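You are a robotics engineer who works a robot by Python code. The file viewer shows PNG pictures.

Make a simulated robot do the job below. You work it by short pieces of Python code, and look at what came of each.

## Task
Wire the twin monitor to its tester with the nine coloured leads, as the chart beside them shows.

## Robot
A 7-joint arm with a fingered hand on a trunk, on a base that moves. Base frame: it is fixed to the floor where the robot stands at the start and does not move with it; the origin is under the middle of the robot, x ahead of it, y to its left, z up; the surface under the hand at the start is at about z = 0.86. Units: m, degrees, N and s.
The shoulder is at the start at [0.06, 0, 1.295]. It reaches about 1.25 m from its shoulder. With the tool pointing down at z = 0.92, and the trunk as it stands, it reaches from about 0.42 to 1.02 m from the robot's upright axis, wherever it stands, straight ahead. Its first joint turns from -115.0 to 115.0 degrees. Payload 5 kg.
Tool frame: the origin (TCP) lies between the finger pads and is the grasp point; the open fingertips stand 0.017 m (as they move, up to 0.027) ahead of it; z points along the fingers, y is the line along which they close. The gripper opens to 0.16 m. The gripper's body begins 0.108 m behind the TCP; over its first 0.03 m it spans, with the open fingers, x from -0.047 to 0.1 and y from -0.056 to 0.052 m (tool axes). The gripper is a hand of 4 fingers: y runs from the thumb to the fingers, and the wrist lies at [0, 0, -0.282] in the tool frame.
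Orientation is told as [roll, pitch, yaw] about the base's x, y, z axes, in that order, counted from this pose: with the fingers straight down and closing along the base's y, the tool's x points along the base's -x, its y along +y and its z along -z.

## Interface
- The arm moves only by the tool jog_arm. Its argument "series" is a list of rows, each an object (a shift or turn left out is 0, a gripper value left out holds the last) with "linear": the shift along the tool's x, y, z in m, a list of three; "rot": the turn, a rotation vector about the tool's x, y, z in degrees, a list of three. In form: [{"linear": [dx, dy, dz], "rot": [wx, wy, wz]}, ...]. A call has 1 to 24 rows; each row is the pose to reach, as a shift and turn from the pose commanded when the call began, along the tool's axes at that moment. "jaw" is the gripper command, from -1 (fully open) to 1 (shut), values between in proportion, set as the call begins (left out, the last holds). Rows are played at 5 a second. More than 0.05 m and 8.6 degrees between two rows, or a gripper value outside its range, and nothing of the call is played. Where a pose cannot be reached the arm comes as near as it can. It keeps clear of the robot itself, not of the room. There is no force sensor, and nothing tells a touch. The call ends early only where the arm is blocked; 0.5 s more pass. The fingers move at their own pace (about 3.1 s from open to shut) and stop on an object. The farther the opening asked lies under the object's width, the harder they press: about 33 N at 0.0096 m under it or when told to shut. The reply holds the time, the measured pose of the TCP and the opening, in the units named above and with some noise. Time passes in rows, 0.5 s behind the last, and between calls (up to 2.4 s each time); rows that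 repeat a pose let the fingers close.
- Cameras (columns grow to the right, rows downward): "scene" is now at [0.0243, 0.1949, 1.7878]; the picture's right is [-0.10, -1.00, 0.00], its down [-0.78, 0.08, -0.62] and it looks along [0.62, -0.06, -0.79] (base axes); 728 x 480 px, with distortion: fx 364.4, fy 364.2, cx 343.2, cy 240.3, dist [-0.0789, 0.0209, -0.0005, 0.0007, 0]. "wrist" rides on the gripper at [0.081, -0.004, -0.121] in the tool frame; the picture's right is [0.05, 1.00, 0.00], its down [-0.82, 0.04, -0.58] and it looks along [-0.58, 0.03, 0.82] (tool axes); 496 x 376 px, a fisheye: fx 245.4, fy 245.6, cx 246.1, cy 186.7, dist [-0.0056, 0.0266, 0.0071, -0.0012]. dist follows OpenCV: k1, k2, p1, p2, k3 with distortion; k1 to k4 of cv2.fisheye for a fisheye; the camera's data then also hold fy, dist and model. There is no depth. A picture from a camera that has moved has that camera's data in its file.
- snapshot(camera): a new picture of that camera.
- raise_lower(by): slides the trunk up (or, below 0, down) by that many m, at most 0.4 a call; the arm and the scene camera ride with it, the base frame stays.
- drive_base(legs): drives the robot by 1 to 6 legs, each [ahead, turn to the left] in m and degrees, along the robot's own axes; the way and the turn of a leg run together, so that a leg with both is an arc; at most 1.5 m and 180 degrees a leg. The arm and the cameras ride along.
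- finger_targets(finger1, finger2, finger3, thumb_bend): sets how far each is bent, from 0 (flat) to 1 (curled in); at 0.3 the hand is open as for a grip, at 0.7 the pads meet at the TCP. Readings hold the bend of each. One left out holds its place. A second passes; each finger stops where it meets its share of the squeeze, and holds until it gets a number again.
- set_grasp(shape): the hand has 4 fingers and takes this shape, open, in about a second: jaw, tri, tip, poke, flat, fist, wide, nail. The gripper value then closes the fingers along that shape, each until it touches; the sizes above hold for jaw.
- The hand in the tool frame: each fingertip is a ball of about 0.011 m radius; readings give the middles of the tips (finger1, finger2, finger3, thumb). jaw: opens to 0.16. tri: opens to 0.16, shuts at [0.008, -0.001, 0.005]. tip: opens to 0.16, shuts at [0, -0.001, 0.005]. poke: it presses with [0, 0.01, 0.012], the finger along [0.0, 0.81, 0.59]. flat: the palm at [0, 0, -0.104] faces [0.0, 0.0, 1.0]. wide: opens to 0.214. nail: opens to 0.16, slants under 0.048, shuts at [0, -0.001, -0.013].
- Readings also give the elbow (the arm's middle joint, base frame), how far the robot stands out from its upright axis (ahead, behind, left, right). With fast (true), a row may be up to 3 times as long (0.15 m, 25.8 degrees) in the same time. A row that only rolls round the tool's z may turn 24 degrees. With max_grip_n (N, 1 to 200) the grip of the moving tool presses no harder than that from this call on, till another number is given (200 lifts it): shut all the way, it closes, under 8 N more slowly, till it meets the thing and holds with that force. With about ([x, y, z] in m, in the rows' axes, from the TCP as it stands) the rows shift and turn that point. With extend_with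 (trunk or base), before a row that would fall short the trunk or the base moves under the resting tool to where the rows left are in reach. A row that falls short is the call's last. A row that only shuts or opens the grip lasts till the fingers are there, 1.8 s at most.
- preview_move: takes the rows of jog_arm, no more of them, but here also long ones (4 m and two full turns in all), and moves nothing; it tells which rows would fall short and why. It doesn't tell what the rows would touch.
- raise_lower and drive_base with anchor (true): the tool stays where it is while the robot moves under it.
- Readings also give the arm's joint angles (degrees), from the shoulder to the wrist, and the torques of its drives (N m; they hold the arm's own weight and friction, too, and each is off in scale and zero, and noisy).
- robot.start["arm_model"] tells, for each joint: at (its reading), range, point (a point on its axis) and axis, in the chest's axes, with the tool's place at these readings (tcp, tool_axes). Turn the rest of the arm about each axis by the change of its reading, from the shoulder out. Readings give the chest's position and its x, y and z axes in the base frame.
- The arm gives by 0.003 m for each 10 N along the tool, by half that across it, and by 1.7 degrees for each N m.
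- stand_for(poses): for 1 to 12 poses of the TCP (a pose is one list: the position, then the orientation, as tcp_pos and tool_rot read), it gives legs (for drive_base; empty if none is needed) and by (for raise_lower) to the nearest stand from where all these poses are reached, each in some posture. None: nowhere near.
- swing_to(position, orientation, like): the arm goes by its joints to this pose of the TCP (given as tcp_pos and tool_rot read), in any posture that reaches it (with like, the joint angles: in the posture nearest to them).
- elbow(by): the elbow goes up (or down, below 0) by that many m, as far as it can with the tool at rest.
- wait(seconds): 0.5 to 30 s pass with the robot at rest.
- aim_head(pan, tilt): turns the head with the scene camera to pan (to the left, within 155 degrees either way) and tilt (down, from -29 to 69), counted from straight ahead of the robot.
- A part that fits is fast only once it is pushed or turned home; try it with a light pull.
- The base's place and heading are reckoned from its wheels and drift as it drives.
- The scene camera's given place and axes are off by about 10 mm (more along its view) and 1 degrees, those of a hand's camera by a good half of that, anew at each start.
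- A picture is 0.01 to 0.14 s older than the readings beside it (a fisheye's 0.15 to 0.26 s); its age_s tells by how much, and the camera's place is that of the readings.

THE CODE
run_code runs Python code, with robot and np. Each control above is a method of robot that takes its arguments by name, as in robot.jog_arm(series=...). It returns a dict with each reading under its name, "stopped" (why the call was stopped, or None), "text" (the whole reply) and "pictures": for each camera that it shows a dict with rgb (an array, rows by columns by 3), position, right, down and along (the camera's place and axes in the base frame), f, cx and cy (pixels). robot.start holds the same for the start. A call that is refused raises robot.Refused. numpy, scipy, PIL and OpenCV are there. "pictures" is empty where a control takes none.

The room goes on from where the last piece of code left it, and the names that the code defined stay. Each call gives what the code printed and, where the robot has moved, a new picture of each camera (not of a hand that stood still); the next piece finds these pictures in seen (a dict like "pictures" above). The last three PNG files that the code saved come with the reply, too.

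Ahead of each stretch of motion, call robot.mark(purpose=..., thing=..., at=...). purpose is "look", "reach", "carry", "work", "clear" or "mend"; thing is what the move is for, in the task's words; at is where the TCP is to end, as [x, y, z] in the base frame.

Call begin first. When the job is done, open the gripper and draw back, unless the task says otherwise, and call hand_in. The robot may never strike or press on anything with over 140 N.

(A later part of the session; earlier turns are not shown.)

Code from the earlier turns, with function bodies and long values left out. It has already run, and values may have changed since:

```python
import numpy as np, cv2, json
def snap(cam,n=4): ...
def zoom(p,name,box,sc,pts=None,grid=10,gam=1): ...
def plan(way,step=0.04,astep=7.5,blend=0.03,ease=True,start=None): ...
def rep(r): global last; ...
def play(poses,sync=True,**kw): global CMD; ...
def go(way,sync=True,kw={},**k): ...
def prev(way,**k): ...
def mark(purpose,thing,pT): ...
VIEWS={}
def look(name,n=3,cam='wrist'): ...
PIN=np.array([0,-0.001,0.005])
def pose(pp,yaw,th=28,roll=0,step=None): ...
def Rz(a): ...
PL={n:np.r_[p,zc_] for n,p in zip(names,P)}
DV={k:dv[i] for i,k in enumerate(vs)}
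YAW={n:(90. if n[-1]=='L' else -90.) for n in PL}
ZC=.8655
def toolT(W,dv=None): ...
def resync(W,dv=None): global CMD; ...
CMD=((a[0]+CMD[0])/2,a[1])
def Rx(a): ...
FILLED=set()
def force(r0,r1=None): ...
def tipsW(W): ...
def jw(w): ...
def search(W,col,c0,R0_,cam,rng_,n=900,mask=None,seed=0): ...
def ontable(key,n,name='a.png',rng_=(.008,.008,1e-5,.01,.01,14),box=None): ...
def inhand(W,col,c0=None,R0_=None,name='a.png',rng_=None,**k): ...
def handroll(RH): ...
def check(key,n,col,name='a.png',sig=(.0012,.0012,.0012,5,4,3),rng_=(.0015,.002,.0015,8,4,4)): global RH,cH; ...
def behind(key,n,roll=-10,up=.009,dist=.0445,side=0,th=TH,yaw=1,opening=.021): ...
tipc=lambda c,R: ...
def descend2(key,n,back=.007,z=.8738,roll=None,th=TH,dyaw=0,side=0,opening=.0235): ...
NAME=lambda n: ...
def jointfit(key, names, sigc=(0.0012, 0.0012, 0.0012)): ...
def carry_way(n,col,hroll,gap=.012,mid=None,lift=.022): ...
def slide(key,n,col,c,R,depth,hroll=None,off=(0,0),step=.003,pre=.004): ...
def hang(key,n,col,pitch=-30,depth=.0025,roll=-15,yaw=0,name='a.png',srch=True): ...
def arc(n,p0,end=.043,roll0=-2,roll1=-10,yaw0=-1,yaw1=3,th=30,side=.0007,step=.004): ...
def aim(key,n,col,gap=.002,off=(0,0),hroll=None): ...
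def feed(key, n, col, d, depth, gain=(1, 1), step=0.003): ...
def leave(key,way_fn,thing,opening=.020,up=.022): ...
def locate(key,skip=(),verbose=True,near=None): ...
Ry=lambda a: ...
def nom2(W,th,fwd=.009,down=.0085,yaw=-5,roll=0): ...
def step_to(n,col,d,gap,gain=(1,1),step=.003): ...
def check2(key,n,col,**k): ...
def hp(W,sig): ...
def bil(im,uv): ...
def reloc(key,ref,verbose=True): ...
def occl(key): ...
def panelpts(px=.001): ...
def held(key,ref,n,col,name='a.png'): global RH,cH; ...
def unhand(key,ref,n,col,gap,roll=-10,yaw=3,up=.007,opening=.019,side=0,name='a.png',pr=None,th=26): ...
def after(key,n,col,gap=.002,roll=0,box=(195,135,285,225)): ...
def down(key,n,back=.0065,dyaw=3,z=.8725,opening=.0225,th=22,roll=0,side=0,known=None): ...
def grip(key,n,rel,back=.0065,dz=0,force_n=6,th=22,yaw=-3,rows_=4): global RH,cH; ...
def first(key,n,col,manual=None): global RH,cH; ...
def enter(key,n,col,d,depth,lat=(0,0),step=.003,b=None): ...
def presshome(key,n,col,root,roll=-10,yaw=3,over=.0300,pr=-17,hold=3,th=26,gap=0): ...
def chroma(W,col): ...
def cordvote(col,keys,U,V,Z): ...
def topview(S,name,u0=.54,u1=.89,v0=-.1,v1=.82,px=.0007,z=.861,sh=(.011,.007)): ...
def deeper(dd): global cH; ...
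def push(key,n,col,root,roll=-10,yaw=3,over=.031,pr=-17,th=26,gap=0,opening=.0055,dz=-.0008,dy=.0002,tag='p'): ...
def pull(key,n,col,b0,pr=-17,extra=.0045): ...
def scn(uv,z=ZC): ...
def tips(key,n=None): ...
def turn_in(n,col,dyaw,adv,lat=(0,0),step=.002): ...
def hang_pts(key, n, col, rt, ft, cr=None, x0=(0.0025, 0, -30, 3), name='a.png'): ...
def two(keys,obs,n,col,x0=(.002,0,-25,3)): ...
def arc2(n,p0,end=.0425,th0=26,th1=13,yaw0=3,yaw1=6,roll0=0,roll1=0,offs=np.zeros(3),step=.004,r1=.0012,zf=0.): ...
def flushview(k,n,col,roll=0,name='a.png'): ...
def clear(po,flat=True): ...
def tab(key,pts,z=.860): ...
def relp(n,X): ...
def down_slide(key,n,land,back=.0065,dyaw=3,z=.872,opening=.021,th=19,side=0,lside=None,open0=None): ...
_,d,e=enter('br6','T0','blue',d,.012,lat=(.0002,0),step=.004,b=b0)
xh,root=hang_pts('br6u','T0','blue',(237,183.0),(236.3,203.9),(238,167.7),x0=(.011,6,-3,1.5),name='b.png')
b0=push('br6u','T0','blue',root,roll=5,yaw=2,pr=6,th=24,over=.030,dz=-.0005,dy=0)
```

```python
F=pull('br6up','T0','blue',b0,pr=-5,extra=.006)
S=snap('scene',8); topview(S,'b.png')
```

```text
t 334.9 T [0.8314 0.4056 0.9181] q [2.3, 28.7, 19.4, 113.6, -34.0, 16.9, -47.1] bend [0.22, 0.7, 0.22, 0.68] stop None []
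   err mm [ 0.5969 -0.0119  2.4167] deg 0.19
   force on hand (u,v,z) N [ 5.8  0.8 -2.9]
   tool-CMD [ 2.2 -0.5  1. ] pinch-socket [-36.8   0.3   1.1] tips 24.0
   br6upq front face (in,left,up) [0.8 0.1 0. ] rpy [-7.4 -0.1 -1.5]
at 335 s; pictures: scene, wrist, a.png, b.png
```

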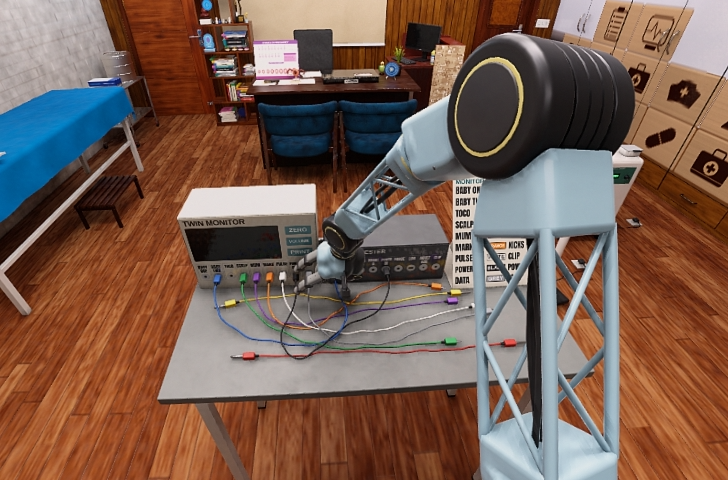

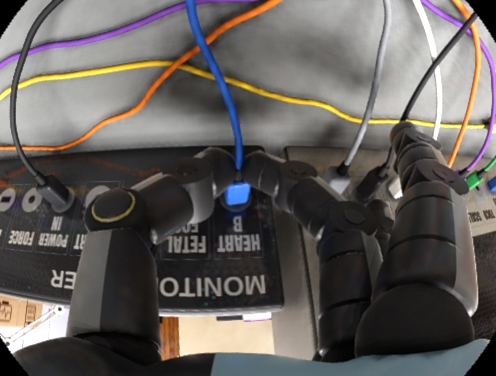

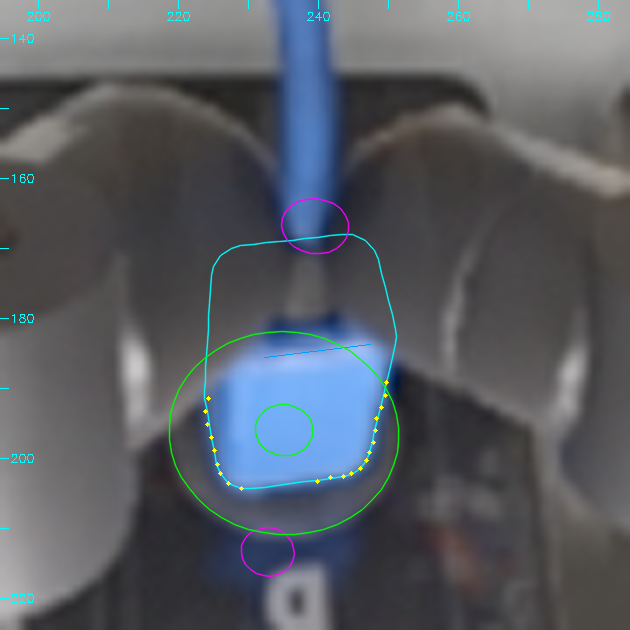

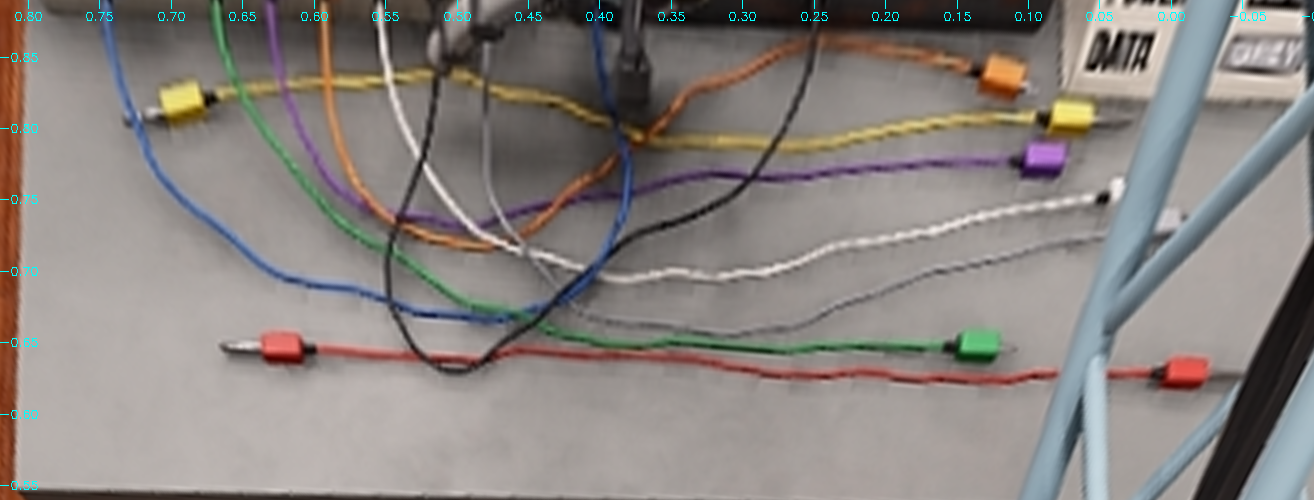

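```python
FILLED.add('T0')
PL['greenR']=np.array([.646,.132,ZC]); YAW['greenR']=-91.
WAY=[pose([.765,.375,.955],-8,20,2),pose([.68,.22,.94],-65,19,0),pose([.655,.160,.892],-84,19,0,step=.02)]
w=[(CMD[0]+[-.001,0,.022],CMD[1],.012)]+WAY; clear(plan(w))
r=leave('br6upq',WAY,'green lead, tester plug',opening=.021)
look('gr1'); c,R=ontable('gr1','greenR',rng_=(.012,.012,1e-5,.01,.01,10),box=(160,90,310,225))
```

```text
panel clearance mm [10 11 21 41 51 49 46 44 44 46 49 54 59 63 69 74 76] 
lowest [0.902 0.913 0.925 0.936 0.942 0.94  0.939 0.937 0.935 0.933 0.93  0.927 0.918 0.906 0.894 0.884 0.88 ]
18 rows
t 339.0 T [0.6574 0.1617 0.8965] q [-7.6, 21.6, -7.3, 126.5, -30.3, 34.0, 20.8] bend [0.02, 0.65, 0.02, 0.65] stop None []
   err mm [ 1.6127 -0.039  -0.2276] deg 0.28
fit green n 32 res 0.12 d mm [ 0.8 -0.5 -0. ] deg [-0.2 -0.4 -2.9] tip sd [0.6 0.3 0.6]
   greenR [0.6449 0.1341 0.8648] -91.9 pinch [0.6562 0.1611 0.8914] tool-CMD [ 1.2  1.1 -0.6] 0.19
at 339 s; pictures: scene, wrist, a.png
```

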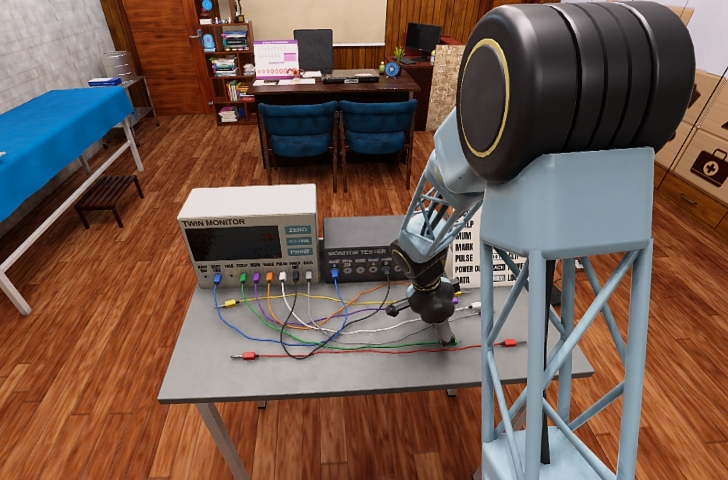

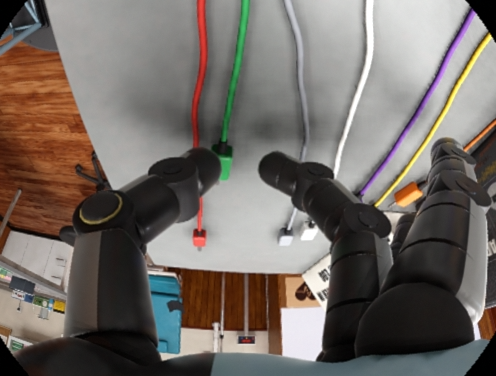

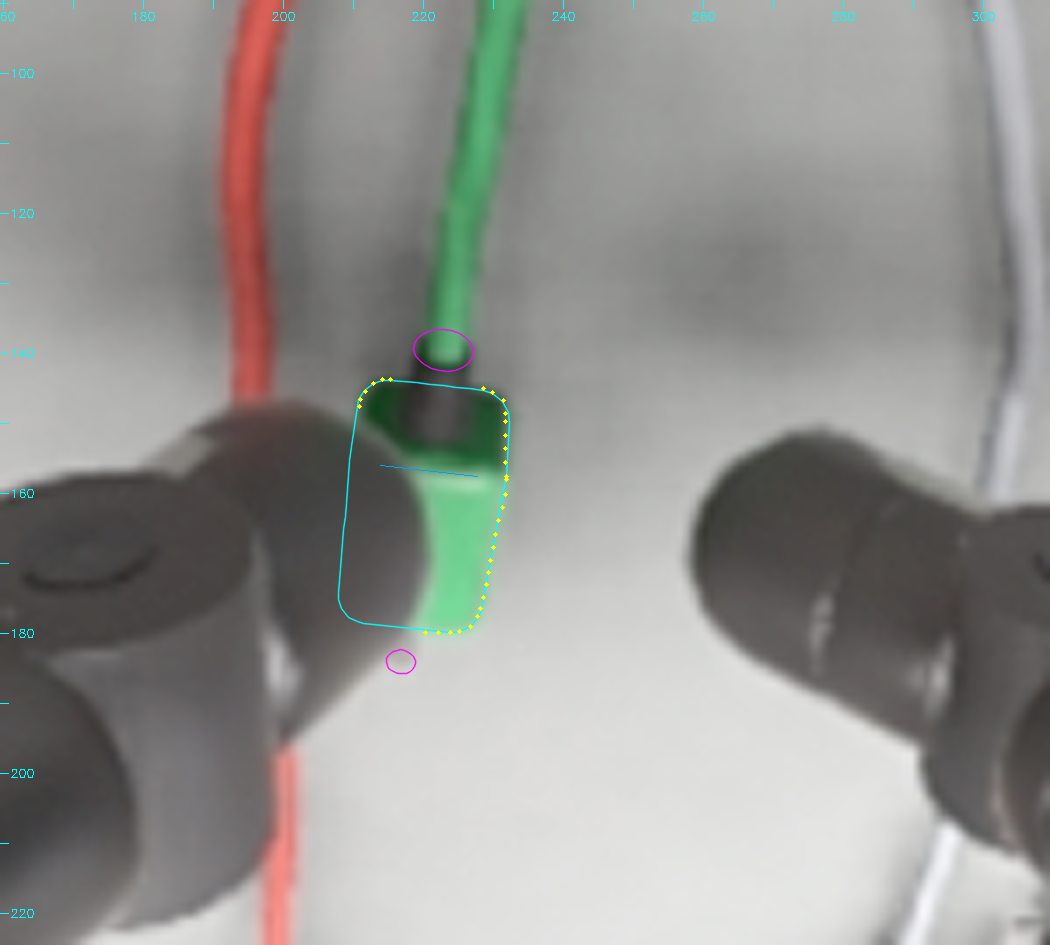

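```python
print('red',relp('greenR',tab('gr1',[(200,60),(196.5,90),(194,110),(194.5,125),(195.5,140),(200,200),(199,220)])))
print('green',relp('greenR',tab('gr1',[(232,90),(228,110),(224,130)],z=.862)))
print('grey',relp('greenR',tab('gr1',[(302,90),(306,120),(305,145)])))
print(last['fingertips'])
```

```text
red [[-78.5 -19.   -4.8]
 [-58.2 -19.9  -4.8]
 [-42.8 -20.9  -4.8]
 [-30.  -20.2  -4.8]
 [-15.9 -19.2  -4.8]
 [ 64.5 -14.1  -4.8]
 [107.7 -14.7  -4.8]]
green [[-62.4   0.9  -2.8]
 [-47.3   0.5  -2.8]
 [-30.3  -0.1  -2.8]]
grey [[-69.4  41.5  -4.8]
 [-47.7  51.7  -4.8]
 [-25.2  59.1  -4.8]]
[[0.0301, 0.1244, -0.0148], [0.0001, 0.0205, 0.0055], [-0.0311, 0.1244, -0.0159], [0.0003, -0.0232, 0.0044]]
at 339 s; pictures: none, as the robot has not moved
```

```python
def down_path(key,n,pts,dyaw=6,z=.872,opening=.021,th=19,zs=.0010):
    # pts: (fwd,left) of the pinch in the plug's axes, from the landing place to the grasp
    resync(VIEWS[key],DV[key]); yw=YAW[n]+dyaw; Q=Rz(YAW[n]); b=last
    P=[np.r_[(PL[n]+Q@[f,l,0])[:2],z+(zs if i<len(pts)-1 else 0)] for i,(f,l) in enumerate(pts)]
    mark('reach',NAME(n),pose(P[-1],yw,th)[0])
    po=plan([pose(P[0]+[0,0,.007],yw,th,step=.008),pose(P[0]+[0,0,.0002],yw,th,step=.004)],ease=False)
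    p2=plan([pose(q,yw,th,step=.006) for q in P[1:]],ease=False,start=po[-1])
    play(po+p2,sync=False,jaw=jw(opening)); force(b)
    k=key+'d'; W=look(k); DV[k]=np.zeros(6); c,R=ontable(k,n,rng_=(.004,.004,1e-5,.01,.01,5)); a=toolT(W,DV[k])
    rel=Rz(YAW[n]).T@(c-a[0]-a[1]@PIN); print('   plug from pinch (fwd,left,up)',(rel*1000).round(1),'bend',last['bend']); return rel
rel=down_path('gr1','greenR',[(-.039,.012),(-.031,.0015),(-.024,-.0005),(-.008,-.0005)],dyaw=7.5,zs=.0012,z=.8722)
```

```text
t 341.7 T [0.645  0.142  0.8805] q [-6.5, 22.7, -8.6, 128.2, -31.6, 30.8, 20.5] bend [0.02, 0.65, 0.02, 0.65] stop None []
   err mm [-0.5509 -1.8568  3.5724] deg 0.35
   force on hand (u,v,z) N [0.  0.5 2.3]
fit green n 52 res 0.14 d mm [ 1.1 -0.2 -0.5] deg [ 0.7 -0.3 -1.7] tip sd [0.6 0.2 0.4]
   greenR [0.6451 0.1323 0.8643] -91.9 pinch [0.6448 0.1398 0.8733] tool-CMD [ 0.  -2.4  1.1] 0.32
   plug from pinch (fwd,left,up) [ 7.4  0.6 -9. ] bend [0.02, 0.65, 0.02, 0.65]
at 342 s; pictures: scene, wrist, a.png
```

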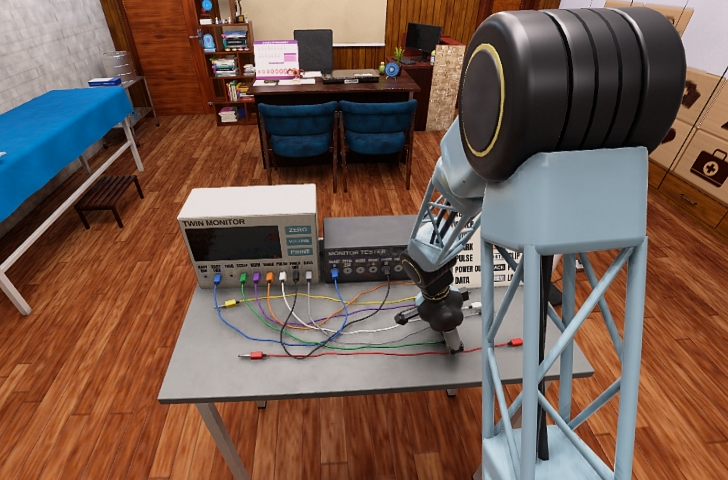

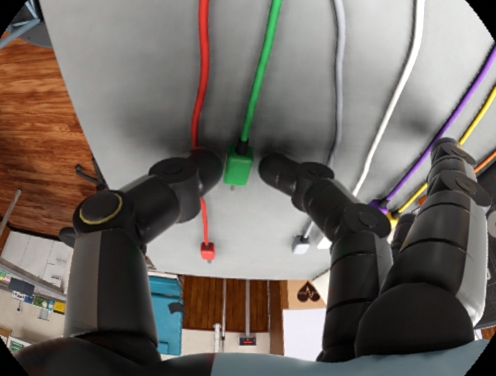

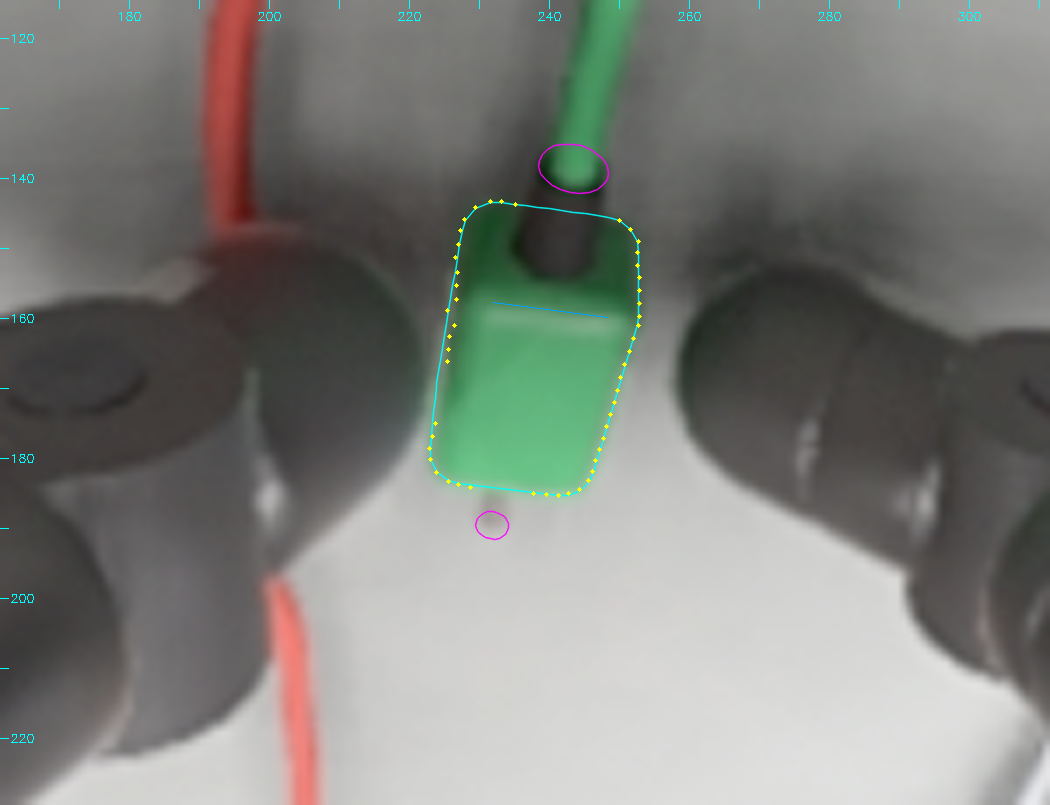

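```python
grip('gr2','greenR',rel,back=.008,dz=-.0006,th=19,yaw=-6)
```

```text
t 343.0 T [0.6439 0.1414 0.8792] q [-6.5, 22.7, -8.6, 128.2, -31.6, 31.1, 20.4] bend [0.13, 0.68, 0.12, 0.66] stop None []
   err mm [-2.2879 -3.063   2.8724] deg 0.38
   force on hand (u,v,z) N [-3.6 -1.6  6. ]
fit green n 32 res 0.1 d mm [-2.3  0.1  0.5] deg [ 1.8 -0.3 -0.1] tip sd [0.8 0.3 0.5]
  centre from pinch (plug axes) mm [ 6.   0.9 -7.9] rpy in hand [  3.  -11.2  -6.2] tip dist 35.0
at 343 s; pictures: scene, wrist, a.png
```

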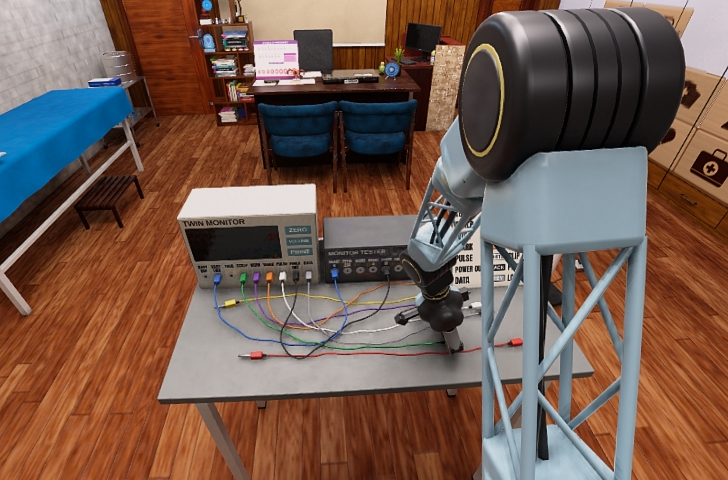

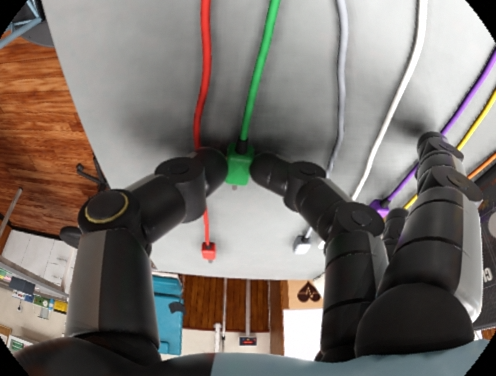

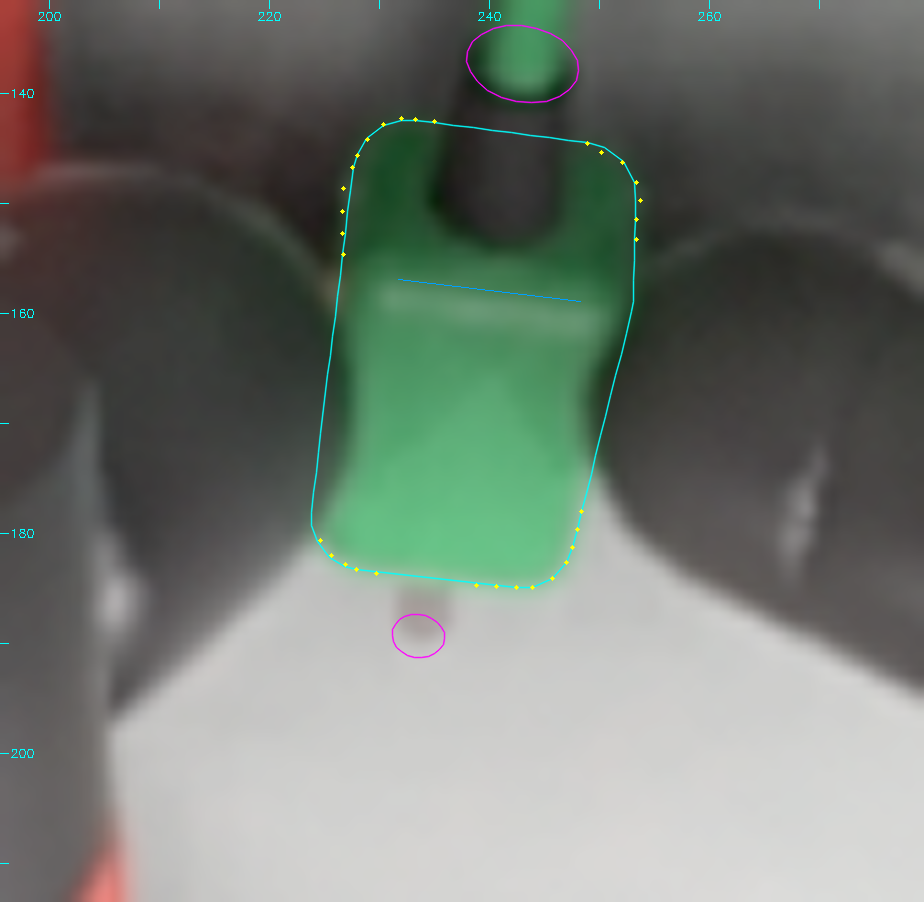

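```python
way=carry_way('T1','green',12,gap=.006,lift=.03,mid=[(np.array([.652,.22,.95]),-55),(np.array([.705,.335,.955]),-14),(np.array([.785,.365,.938]),4)])
clear(plan(way)); prev(way)
mark('carry','green lead, tester plug',way[-1][0]); go(way,sync=False)
d,e=first('gr3','T1','green'); tips('gr3','T1')
```

```text
panel clearance mm [86 86 86 86 85 84 85 87 90 89 90 91 95 98 93 79 66 51 36 25 19 16] 
lowest [0.861 0.865 0.871 0.88  0.892 0.904 0.916 0.928 0.937 0.939 0.94  0.941 0.942 0.942 0.94  0.934 0.928 0.92  0.909 0.904 0.903 0.903]
22 rows
every row is in reach
fingertips at the last pose, as now bent (base frame): [[0.913, 0.086, 0.946], [0.912, -0.012, 0.924], [0.965, 0.063, 0.966], [0.9, -0.045, 0.918]]
t 347.9 T [0.829  0.3645 0.9261] q [21.5, 31.2, 33.4, 112.1, -11.8, 20.9, -78.1] bend [0.17, 0.67, 0.17, 0.67] stop None []
   err mm [-1.2083 -1.3936  2.6308] deg 0.35
locate ['T1', 'T5', 'T6'] dv [-1.1  0.4  0.2  0.2  1.5 -0.6] res px 0.08
fit green n 37 res 0.19 d mm [ 0.  -0.   0.2] deg [-2.3  0.3 -0.4] tip sd [0.7 0.3 0.4]
  centre from pinch (plug axes) mm [ 6.4  1.5 -8.6] rpy in hand [  1.1 -12.5  -5.3] tip dist 36.0
tip - socket (in,left,up) mm [-6.6  0.   1.4] roll,pitch,yaw [13.1 -1.1  0.8] body gap 20.6
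   tool-CMD [-0.8 -1.4  1.3]
tips T [[0.7895, 0.4675, 0.9398], [0.8289, 0.3824, 0.9231], [0.8465, 0.4684, 0.9596], [0.8319, 0.3472, 0.9163]] hand ypr [ 19.7 -48.1  -9. ]
ball surface to panel mm [71.9 31.6 14.9 28.4]
at 348 s; pictures: scene, wrist, a.png
```

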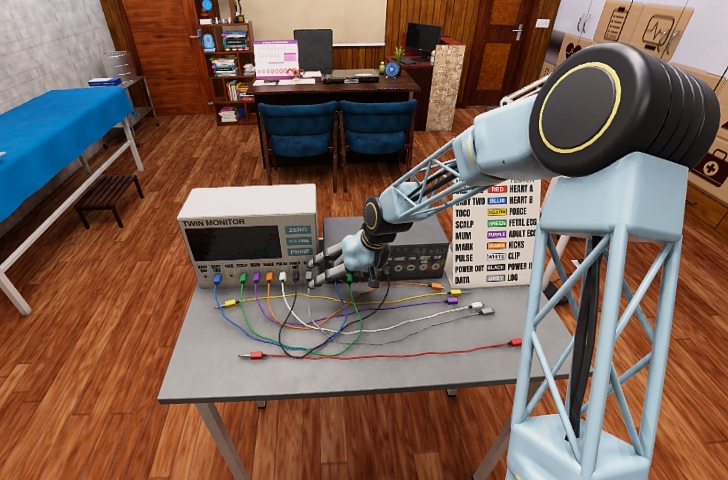

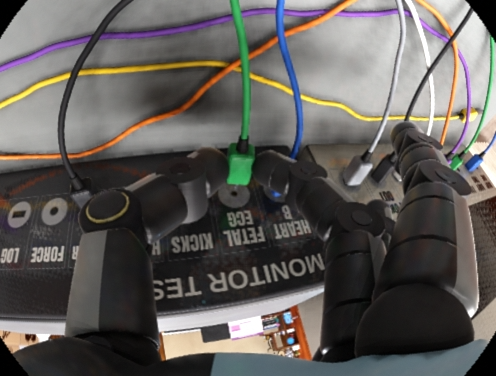

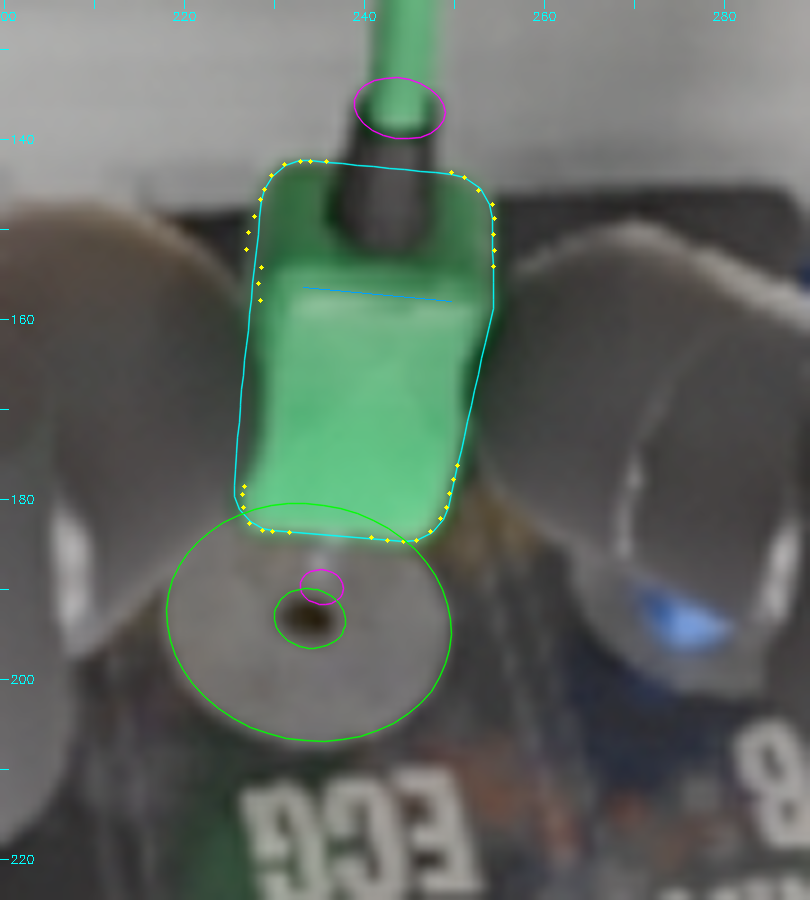

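```python
aim('gr3','T1','green',gap=.0015)
d,e=held('gr4','gr3','T1','green')
W=look('tmp',n=10); zoom(W,'b.png',(220,172,252,204),26,gam=.8,grid=2)
```

```text
t 348.8 T [0.8345 0.3641 0.9254] q [20.6, 31.8, 32.8, 110.9, -11.7, 22.0, -77.1] bend [0.15, 0.67, 0.15, 0.67] stop None []
   err mm [-0.1468 -0.8425  1.3633] deg 0.54
   force on hand (u,v,z) N [ 0.  -1.4  0.3]
reloc gr4 on gr3 n 2500 corr 0.97 dv [ 0.   0.3 -0.8  0.8  2.7  0.3]
fit green n 38 res 0.17 d mm [-0.2  0.1  0.2] deg [ 0.2 -0.   0.2] tip sd [0.5 0.3 0.4]
  centre from pinch (plug axes) mm [ 6.3  1.5 -8.3] rpy in hand [  1.3 -12.5  -5.1] tip dist 36.0
tip - socket (in,left,up) mm [-1.8  1.2 -0.4] roll,pitch,yaw [13.4 -0.4  0.2] body gap 15.8
   tool-CMD [-0.2  1.1 -1. ]
at 349 s; pictures: scene, wrist, a.png, b.png
```

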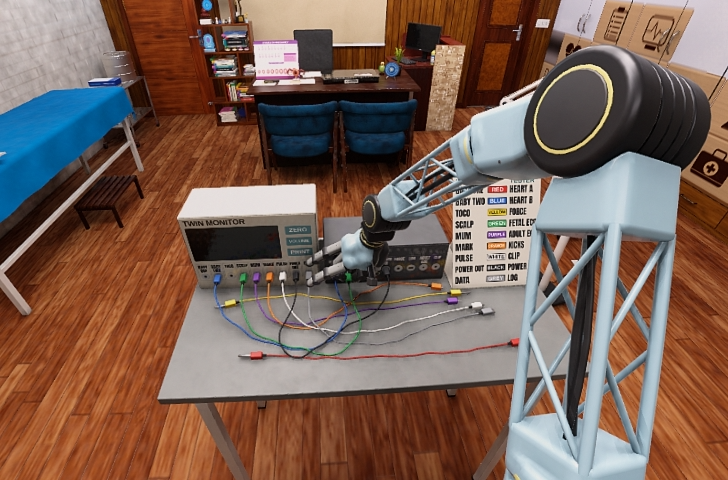

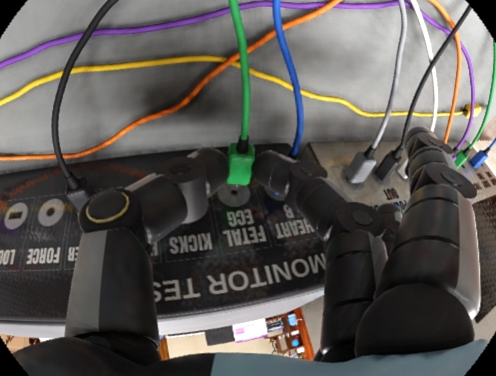

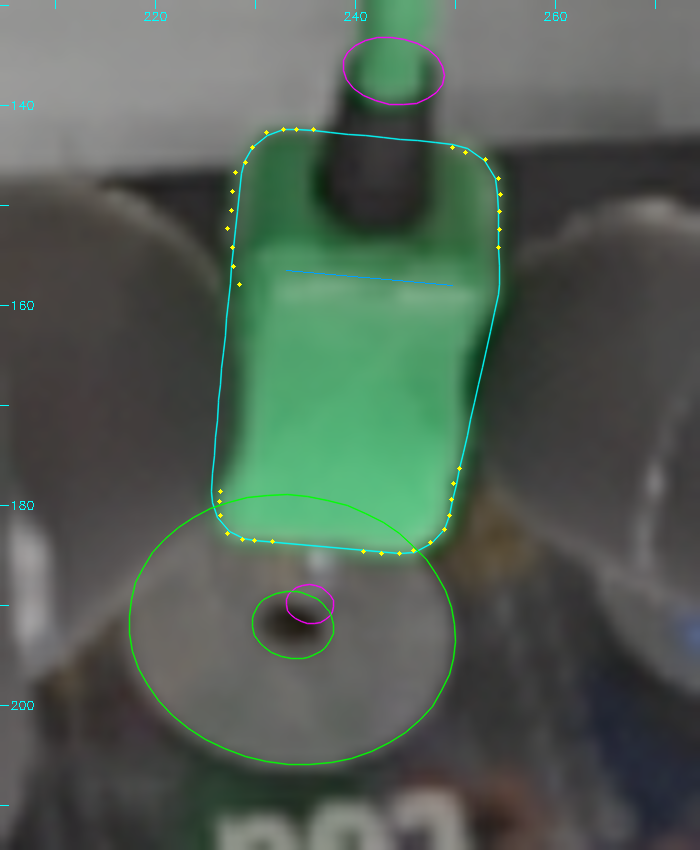

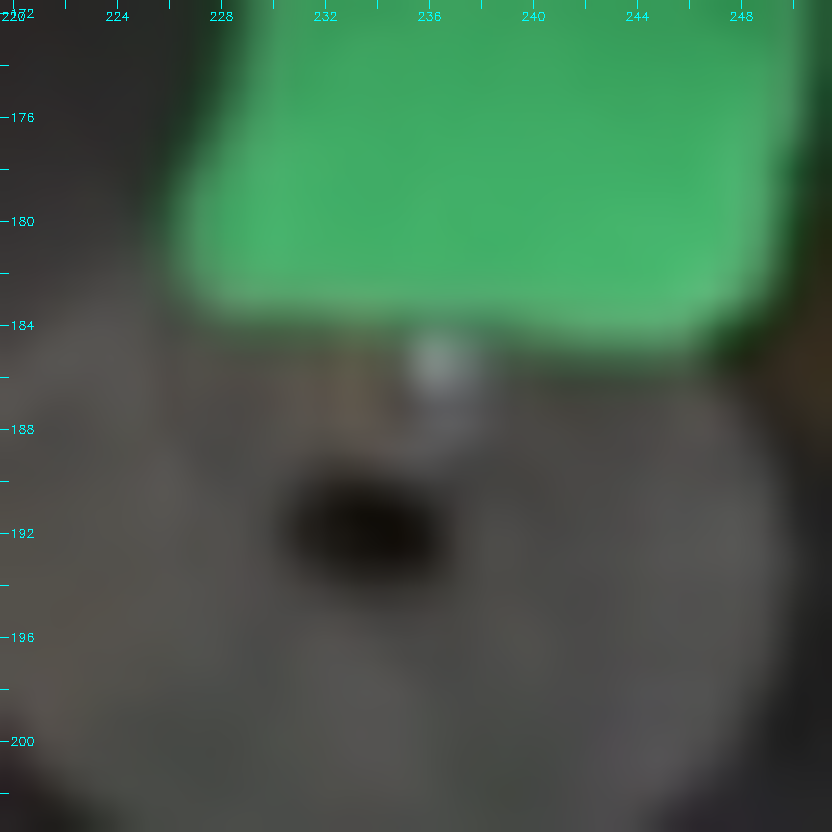

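```python
b0,d,e=enter('gr5','T1','green',d,.0012,lat=(-.0013,.0009))
W=look('tmp',n=10); zoom(W,'b.png',(220,172,252,204),26,gam=.8,grid=2)
```

```text
t 350.3 T [0.8361 0.3638 0.9261] q [20.7, 31.9, 32.8, 110.5, -11.8, 22.2, -77.3] bend [0.15, 0.67, 0.15, 0.67] stop None []
   err mm [-1.4891  0.1421  1.1633] deg 0.54
   force on hand (u,v,z) N [ 0.6  1.3 -2. ]
reloc gr5 on gr3 n 2500 corr 0.96 dv [ 0.6 -1.5  0.   1.   1.  -0. ]
fit green n 37 res 0.27 d mm [-0.5  0.   0.1] deg [-0.9 -0.1  0.6] tip sd [0.5 0.3 0.4]
  centre from pinch (plug axes) mm [ 5.8  1.6 -8.2] rpy in hand [  0.2 -12.6  -4.4] tip dist 36.0
tip - socket (in,left,up) mm [ 1.7 -1.1  1.2] roll,pitch,yaw [12.5 -0.8  0.8] body gap 12.3
   tool-CMD [ 0.7 -0.3 -0.6]
at 350 s; pictures: scene, wrist, a.png, b.png
```

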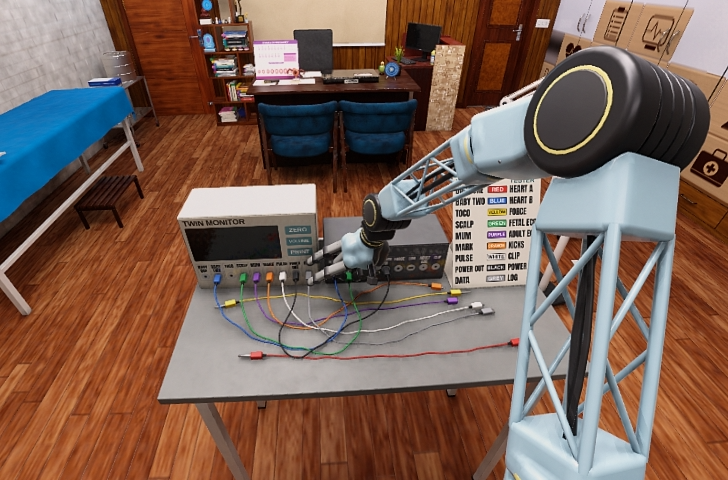

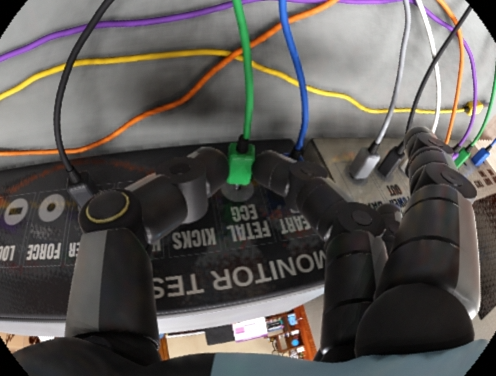

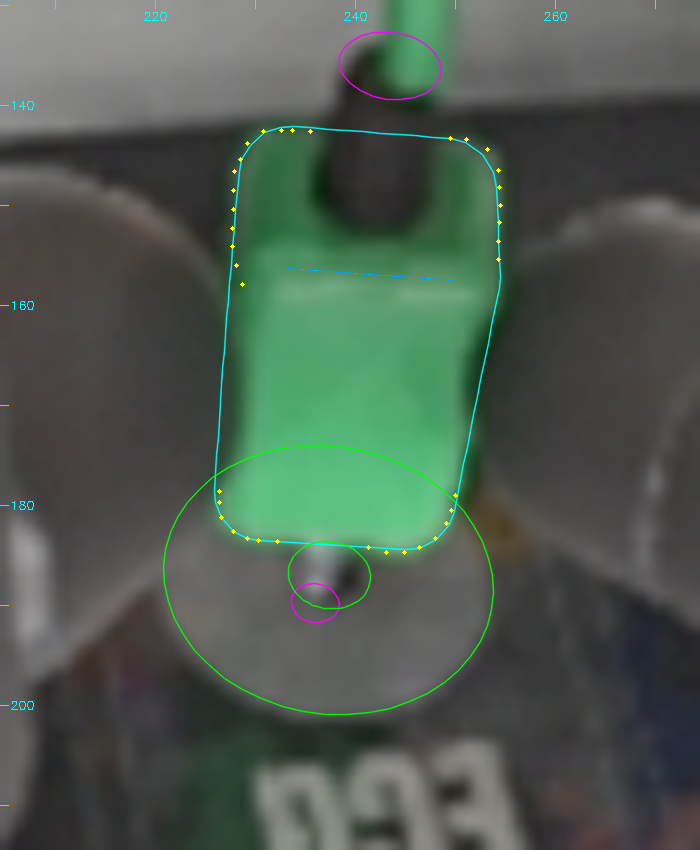

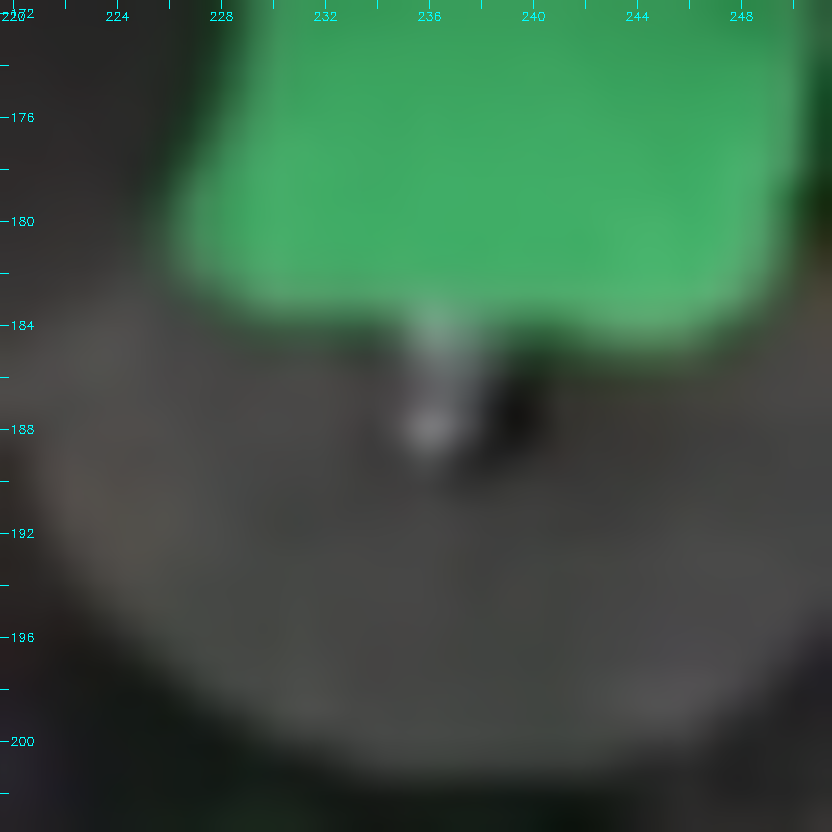

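```python
_,d,e=enter('gr6','T1','green',d,.005,lat=(.0009,-.0005),step=.002,b=b0); tips('gr6','T1')
W=look('tmp',n=10); zoom(W,'b.png',(220,172,252,204),26,gam=.8,grid=2)
```

```text
t 351.2 T [0.8396 0.3653 0.9259] q [20.5, 32.2, 32.7, 110.1, -11.9, 22.4, -77.2] bend [0.15, 0.67, 0.15, 0.67] stop None []
   err mm [-1.3045  0.7284  1.4633] deg 0.54
   force on hand (u,v,z) N [-1.1  0.9  0.9]
reloc gr6 on gr3 n 2500 corr 0.96 dv [-0.6  1.1 -0.5  2.   1.3  0.8]
fit green n 36 res 0.3 d mm [-0.1 -0.2  0.1] deg [ 0.3 -0.5 -1.1] tip sd [0.5 0.3 0.4]
  centre from pinch (plug axes) mm [ 5.7  1.5 -8.1] rpy in hand [  0.7 -13.1  -5.5] tip dist 36.0
tip - socket (in,left,up) mm [2.8 0.2 0.6] roll,pitch,yaw [12.8 -0.9 -0.3] body gap 11.2
   tool-CMD [-1.4  1.  -0.8]
tips T [[0.8013, 0.4698, 0.9419], [0.8393, 0.3834, 0.9221], [0.8586, 0.47, 0.9608], [0.8417, 0.3481, 0.9151]] hand ypr [ 19.6 -47.4  -9.8]
ball surface to panel mm [60.1 21.3  2.8 18.5]
at 351 s; pictures: scene, wrist, a.png, b.png
```

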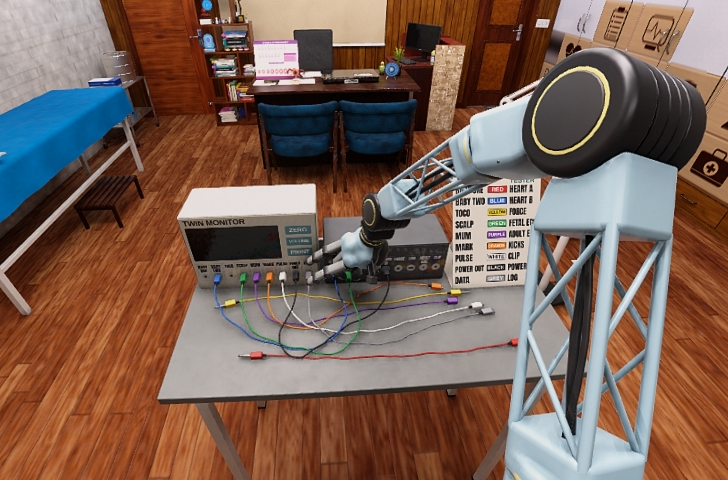

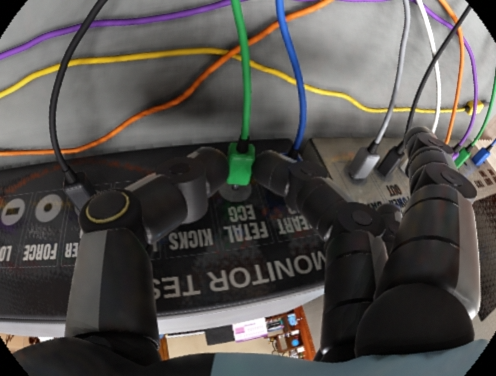

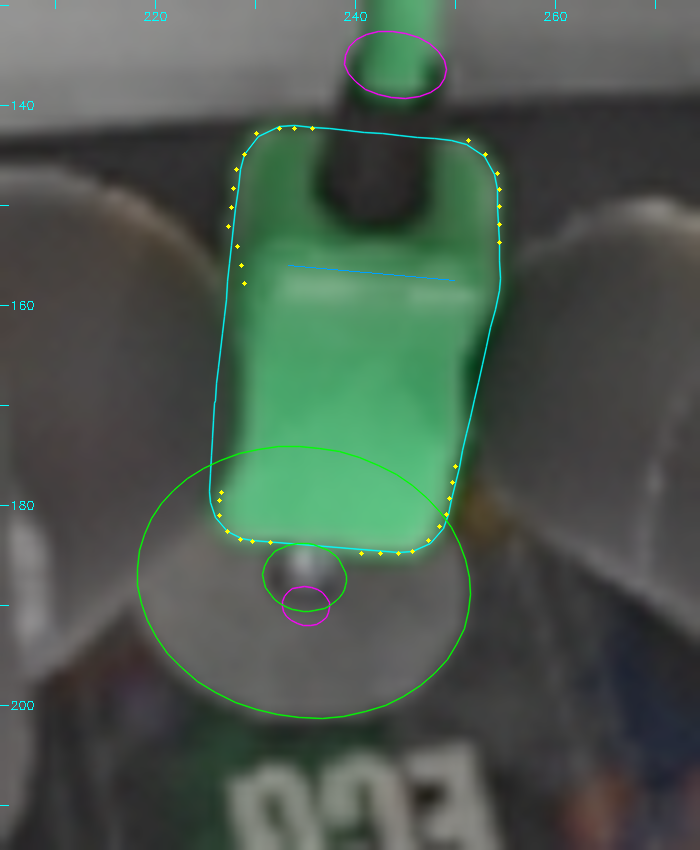

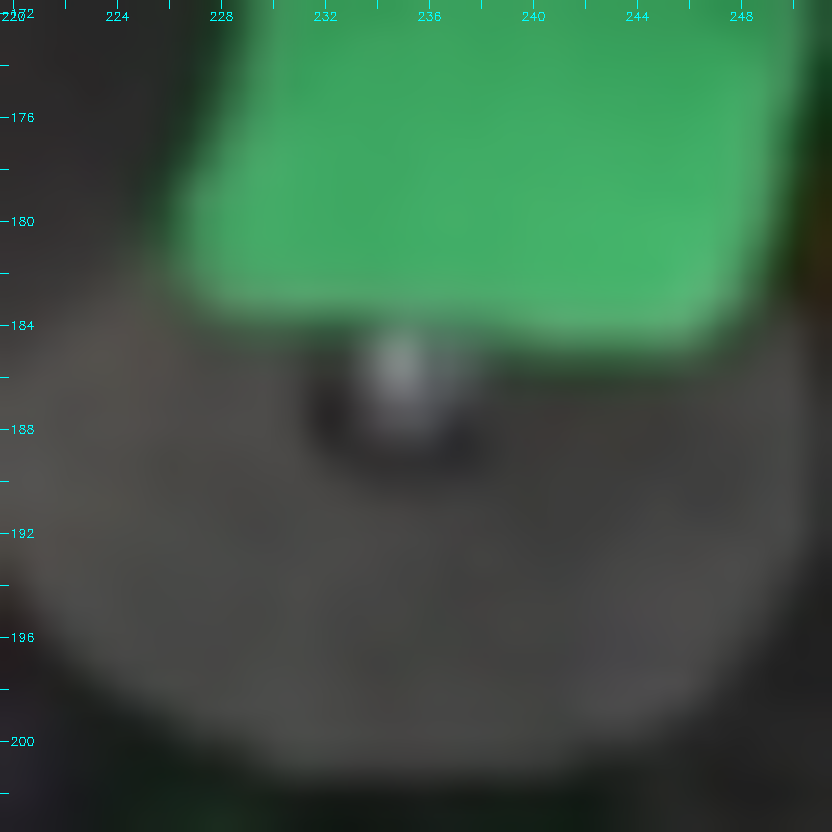

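```python
turn_in('T1','green',1.5,.0058,lat=(-.0002,0)); force(b0)
d,e=held('gr7','gr3','T1','green'); tips('gr7','T1')
```

```text
t 352.3 T [0.8448 0.3642 0.9265] q [21.3, 33.0, 33.6, 109.0, -12.1, 23.5, -78.7] bend [0.19, 0.67, 0.19, 0.67] stop None []
   err mm [-2.0417  0.6992  2.0633] deg 0.44
   force on hand (u,v,z) N [-3.6  0.1  0.7]
reloc gr7 on gr3 n 2500 corr 0.95 dv [-1.3 -0.5  0.6  0.4  0.9  2.1]
fit green n 30 res 0.16 d mm [-1.5 -0.1 -0.7] deg [-0.2  0.5 -0.4] tip sd [0.5 0.4 0.4]
  centre from pinch (plug axes) mm [ 3.2  1.4 -8.9] rpy in hand [  0.6 -12.6  -5.9] tip dist 33.6
tip - socket (in,left,up) mm [ 5.9 -0.5  1. ] roll,pitch,yaw [12.5 -0.2  0.8] body gap 8.1
   tool-CMD [-2.5  0.5  0.7]
tips T [[0.8043, 0.4644, 0.9389], [0.845, 0.3807, 0.9235], [0.8612, 0.4652, 0.9592], [0.8476, 0.3478, 0.917]] hand ypr [ 19.5 -47.3  -8.3]
ball surface to panel mm [57.1 15.6  0.2 12.7]
at 352 s; pictures: scene, wrist, a.png
```

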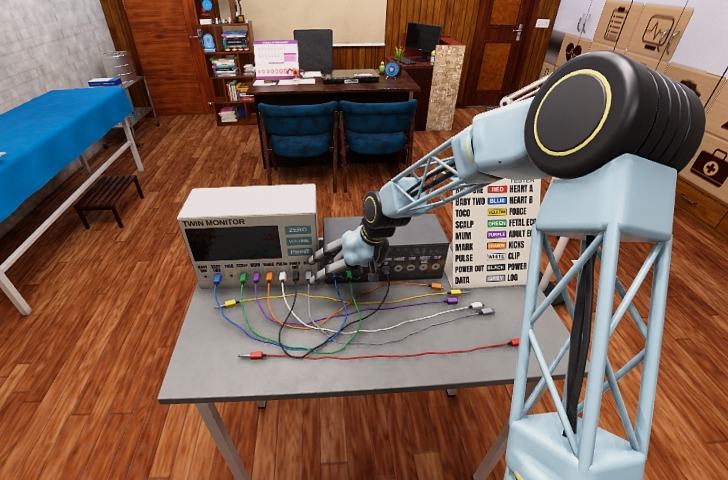

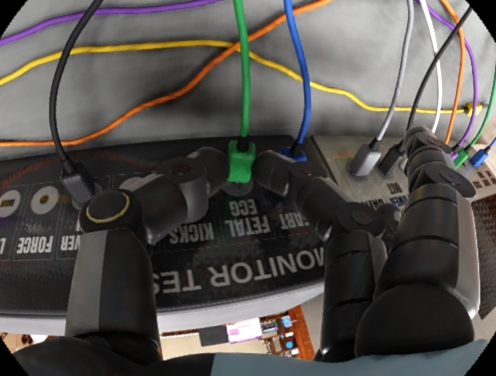

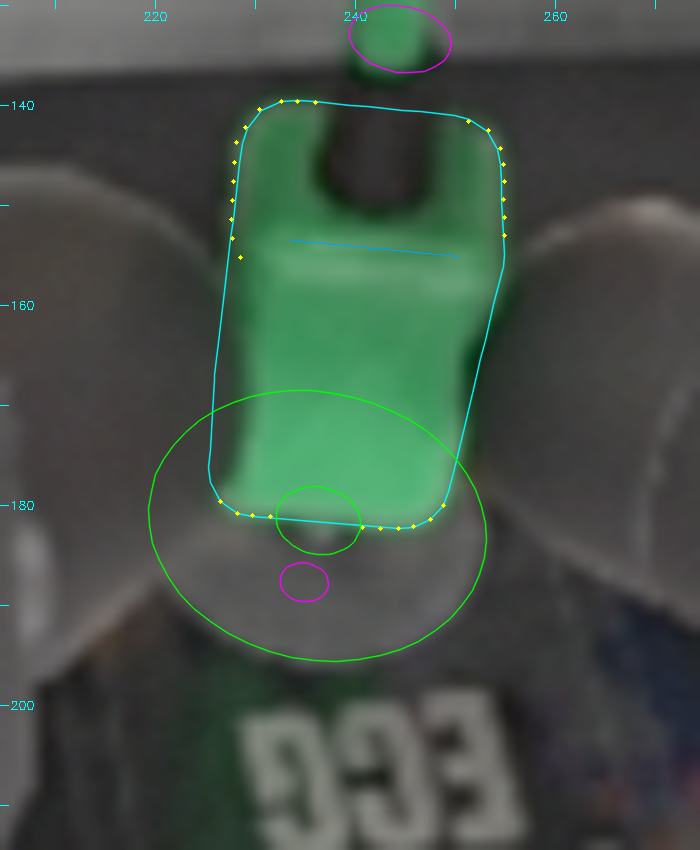

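```python
xh,root=unhand('gr7','gr3','T1','green',.0091,roll=11,yaw=4,up=-.002,pr=11,th=24)
zoom(VIEWS['gr7u'],'b.png',(200,140,280,225),10,gam=.6)
```

```text
t 354.4 T [0.8174 0.3665 0.9164] q [15.0, 28.5, 26.4, 117.4, -14.4, 11.6, -71.9] bend [0.02, 0.65, 0.02, 0.65] stop None []
   err mm [-2.3686 -0.1482  3.2789] deg 0.66
reloc gr7u on gr3 n 2500 corr 0.95 dv [ 0.6 -0.1  1.2  1.4  0.6 -0.9]
pinch-socket [-50.2  -1.   -2.4] tool-CMD [-0.6  0.6  0.1]
  hang: pin in 4.6 mm, roll 8.3 pitch -0.9 yaw 2.1 off [-0.8  0.5] cord root - socket [-46.1  -2.   -0.2] n 51
at 354 s; pictures: scene, wrist, a.png, b.png
```

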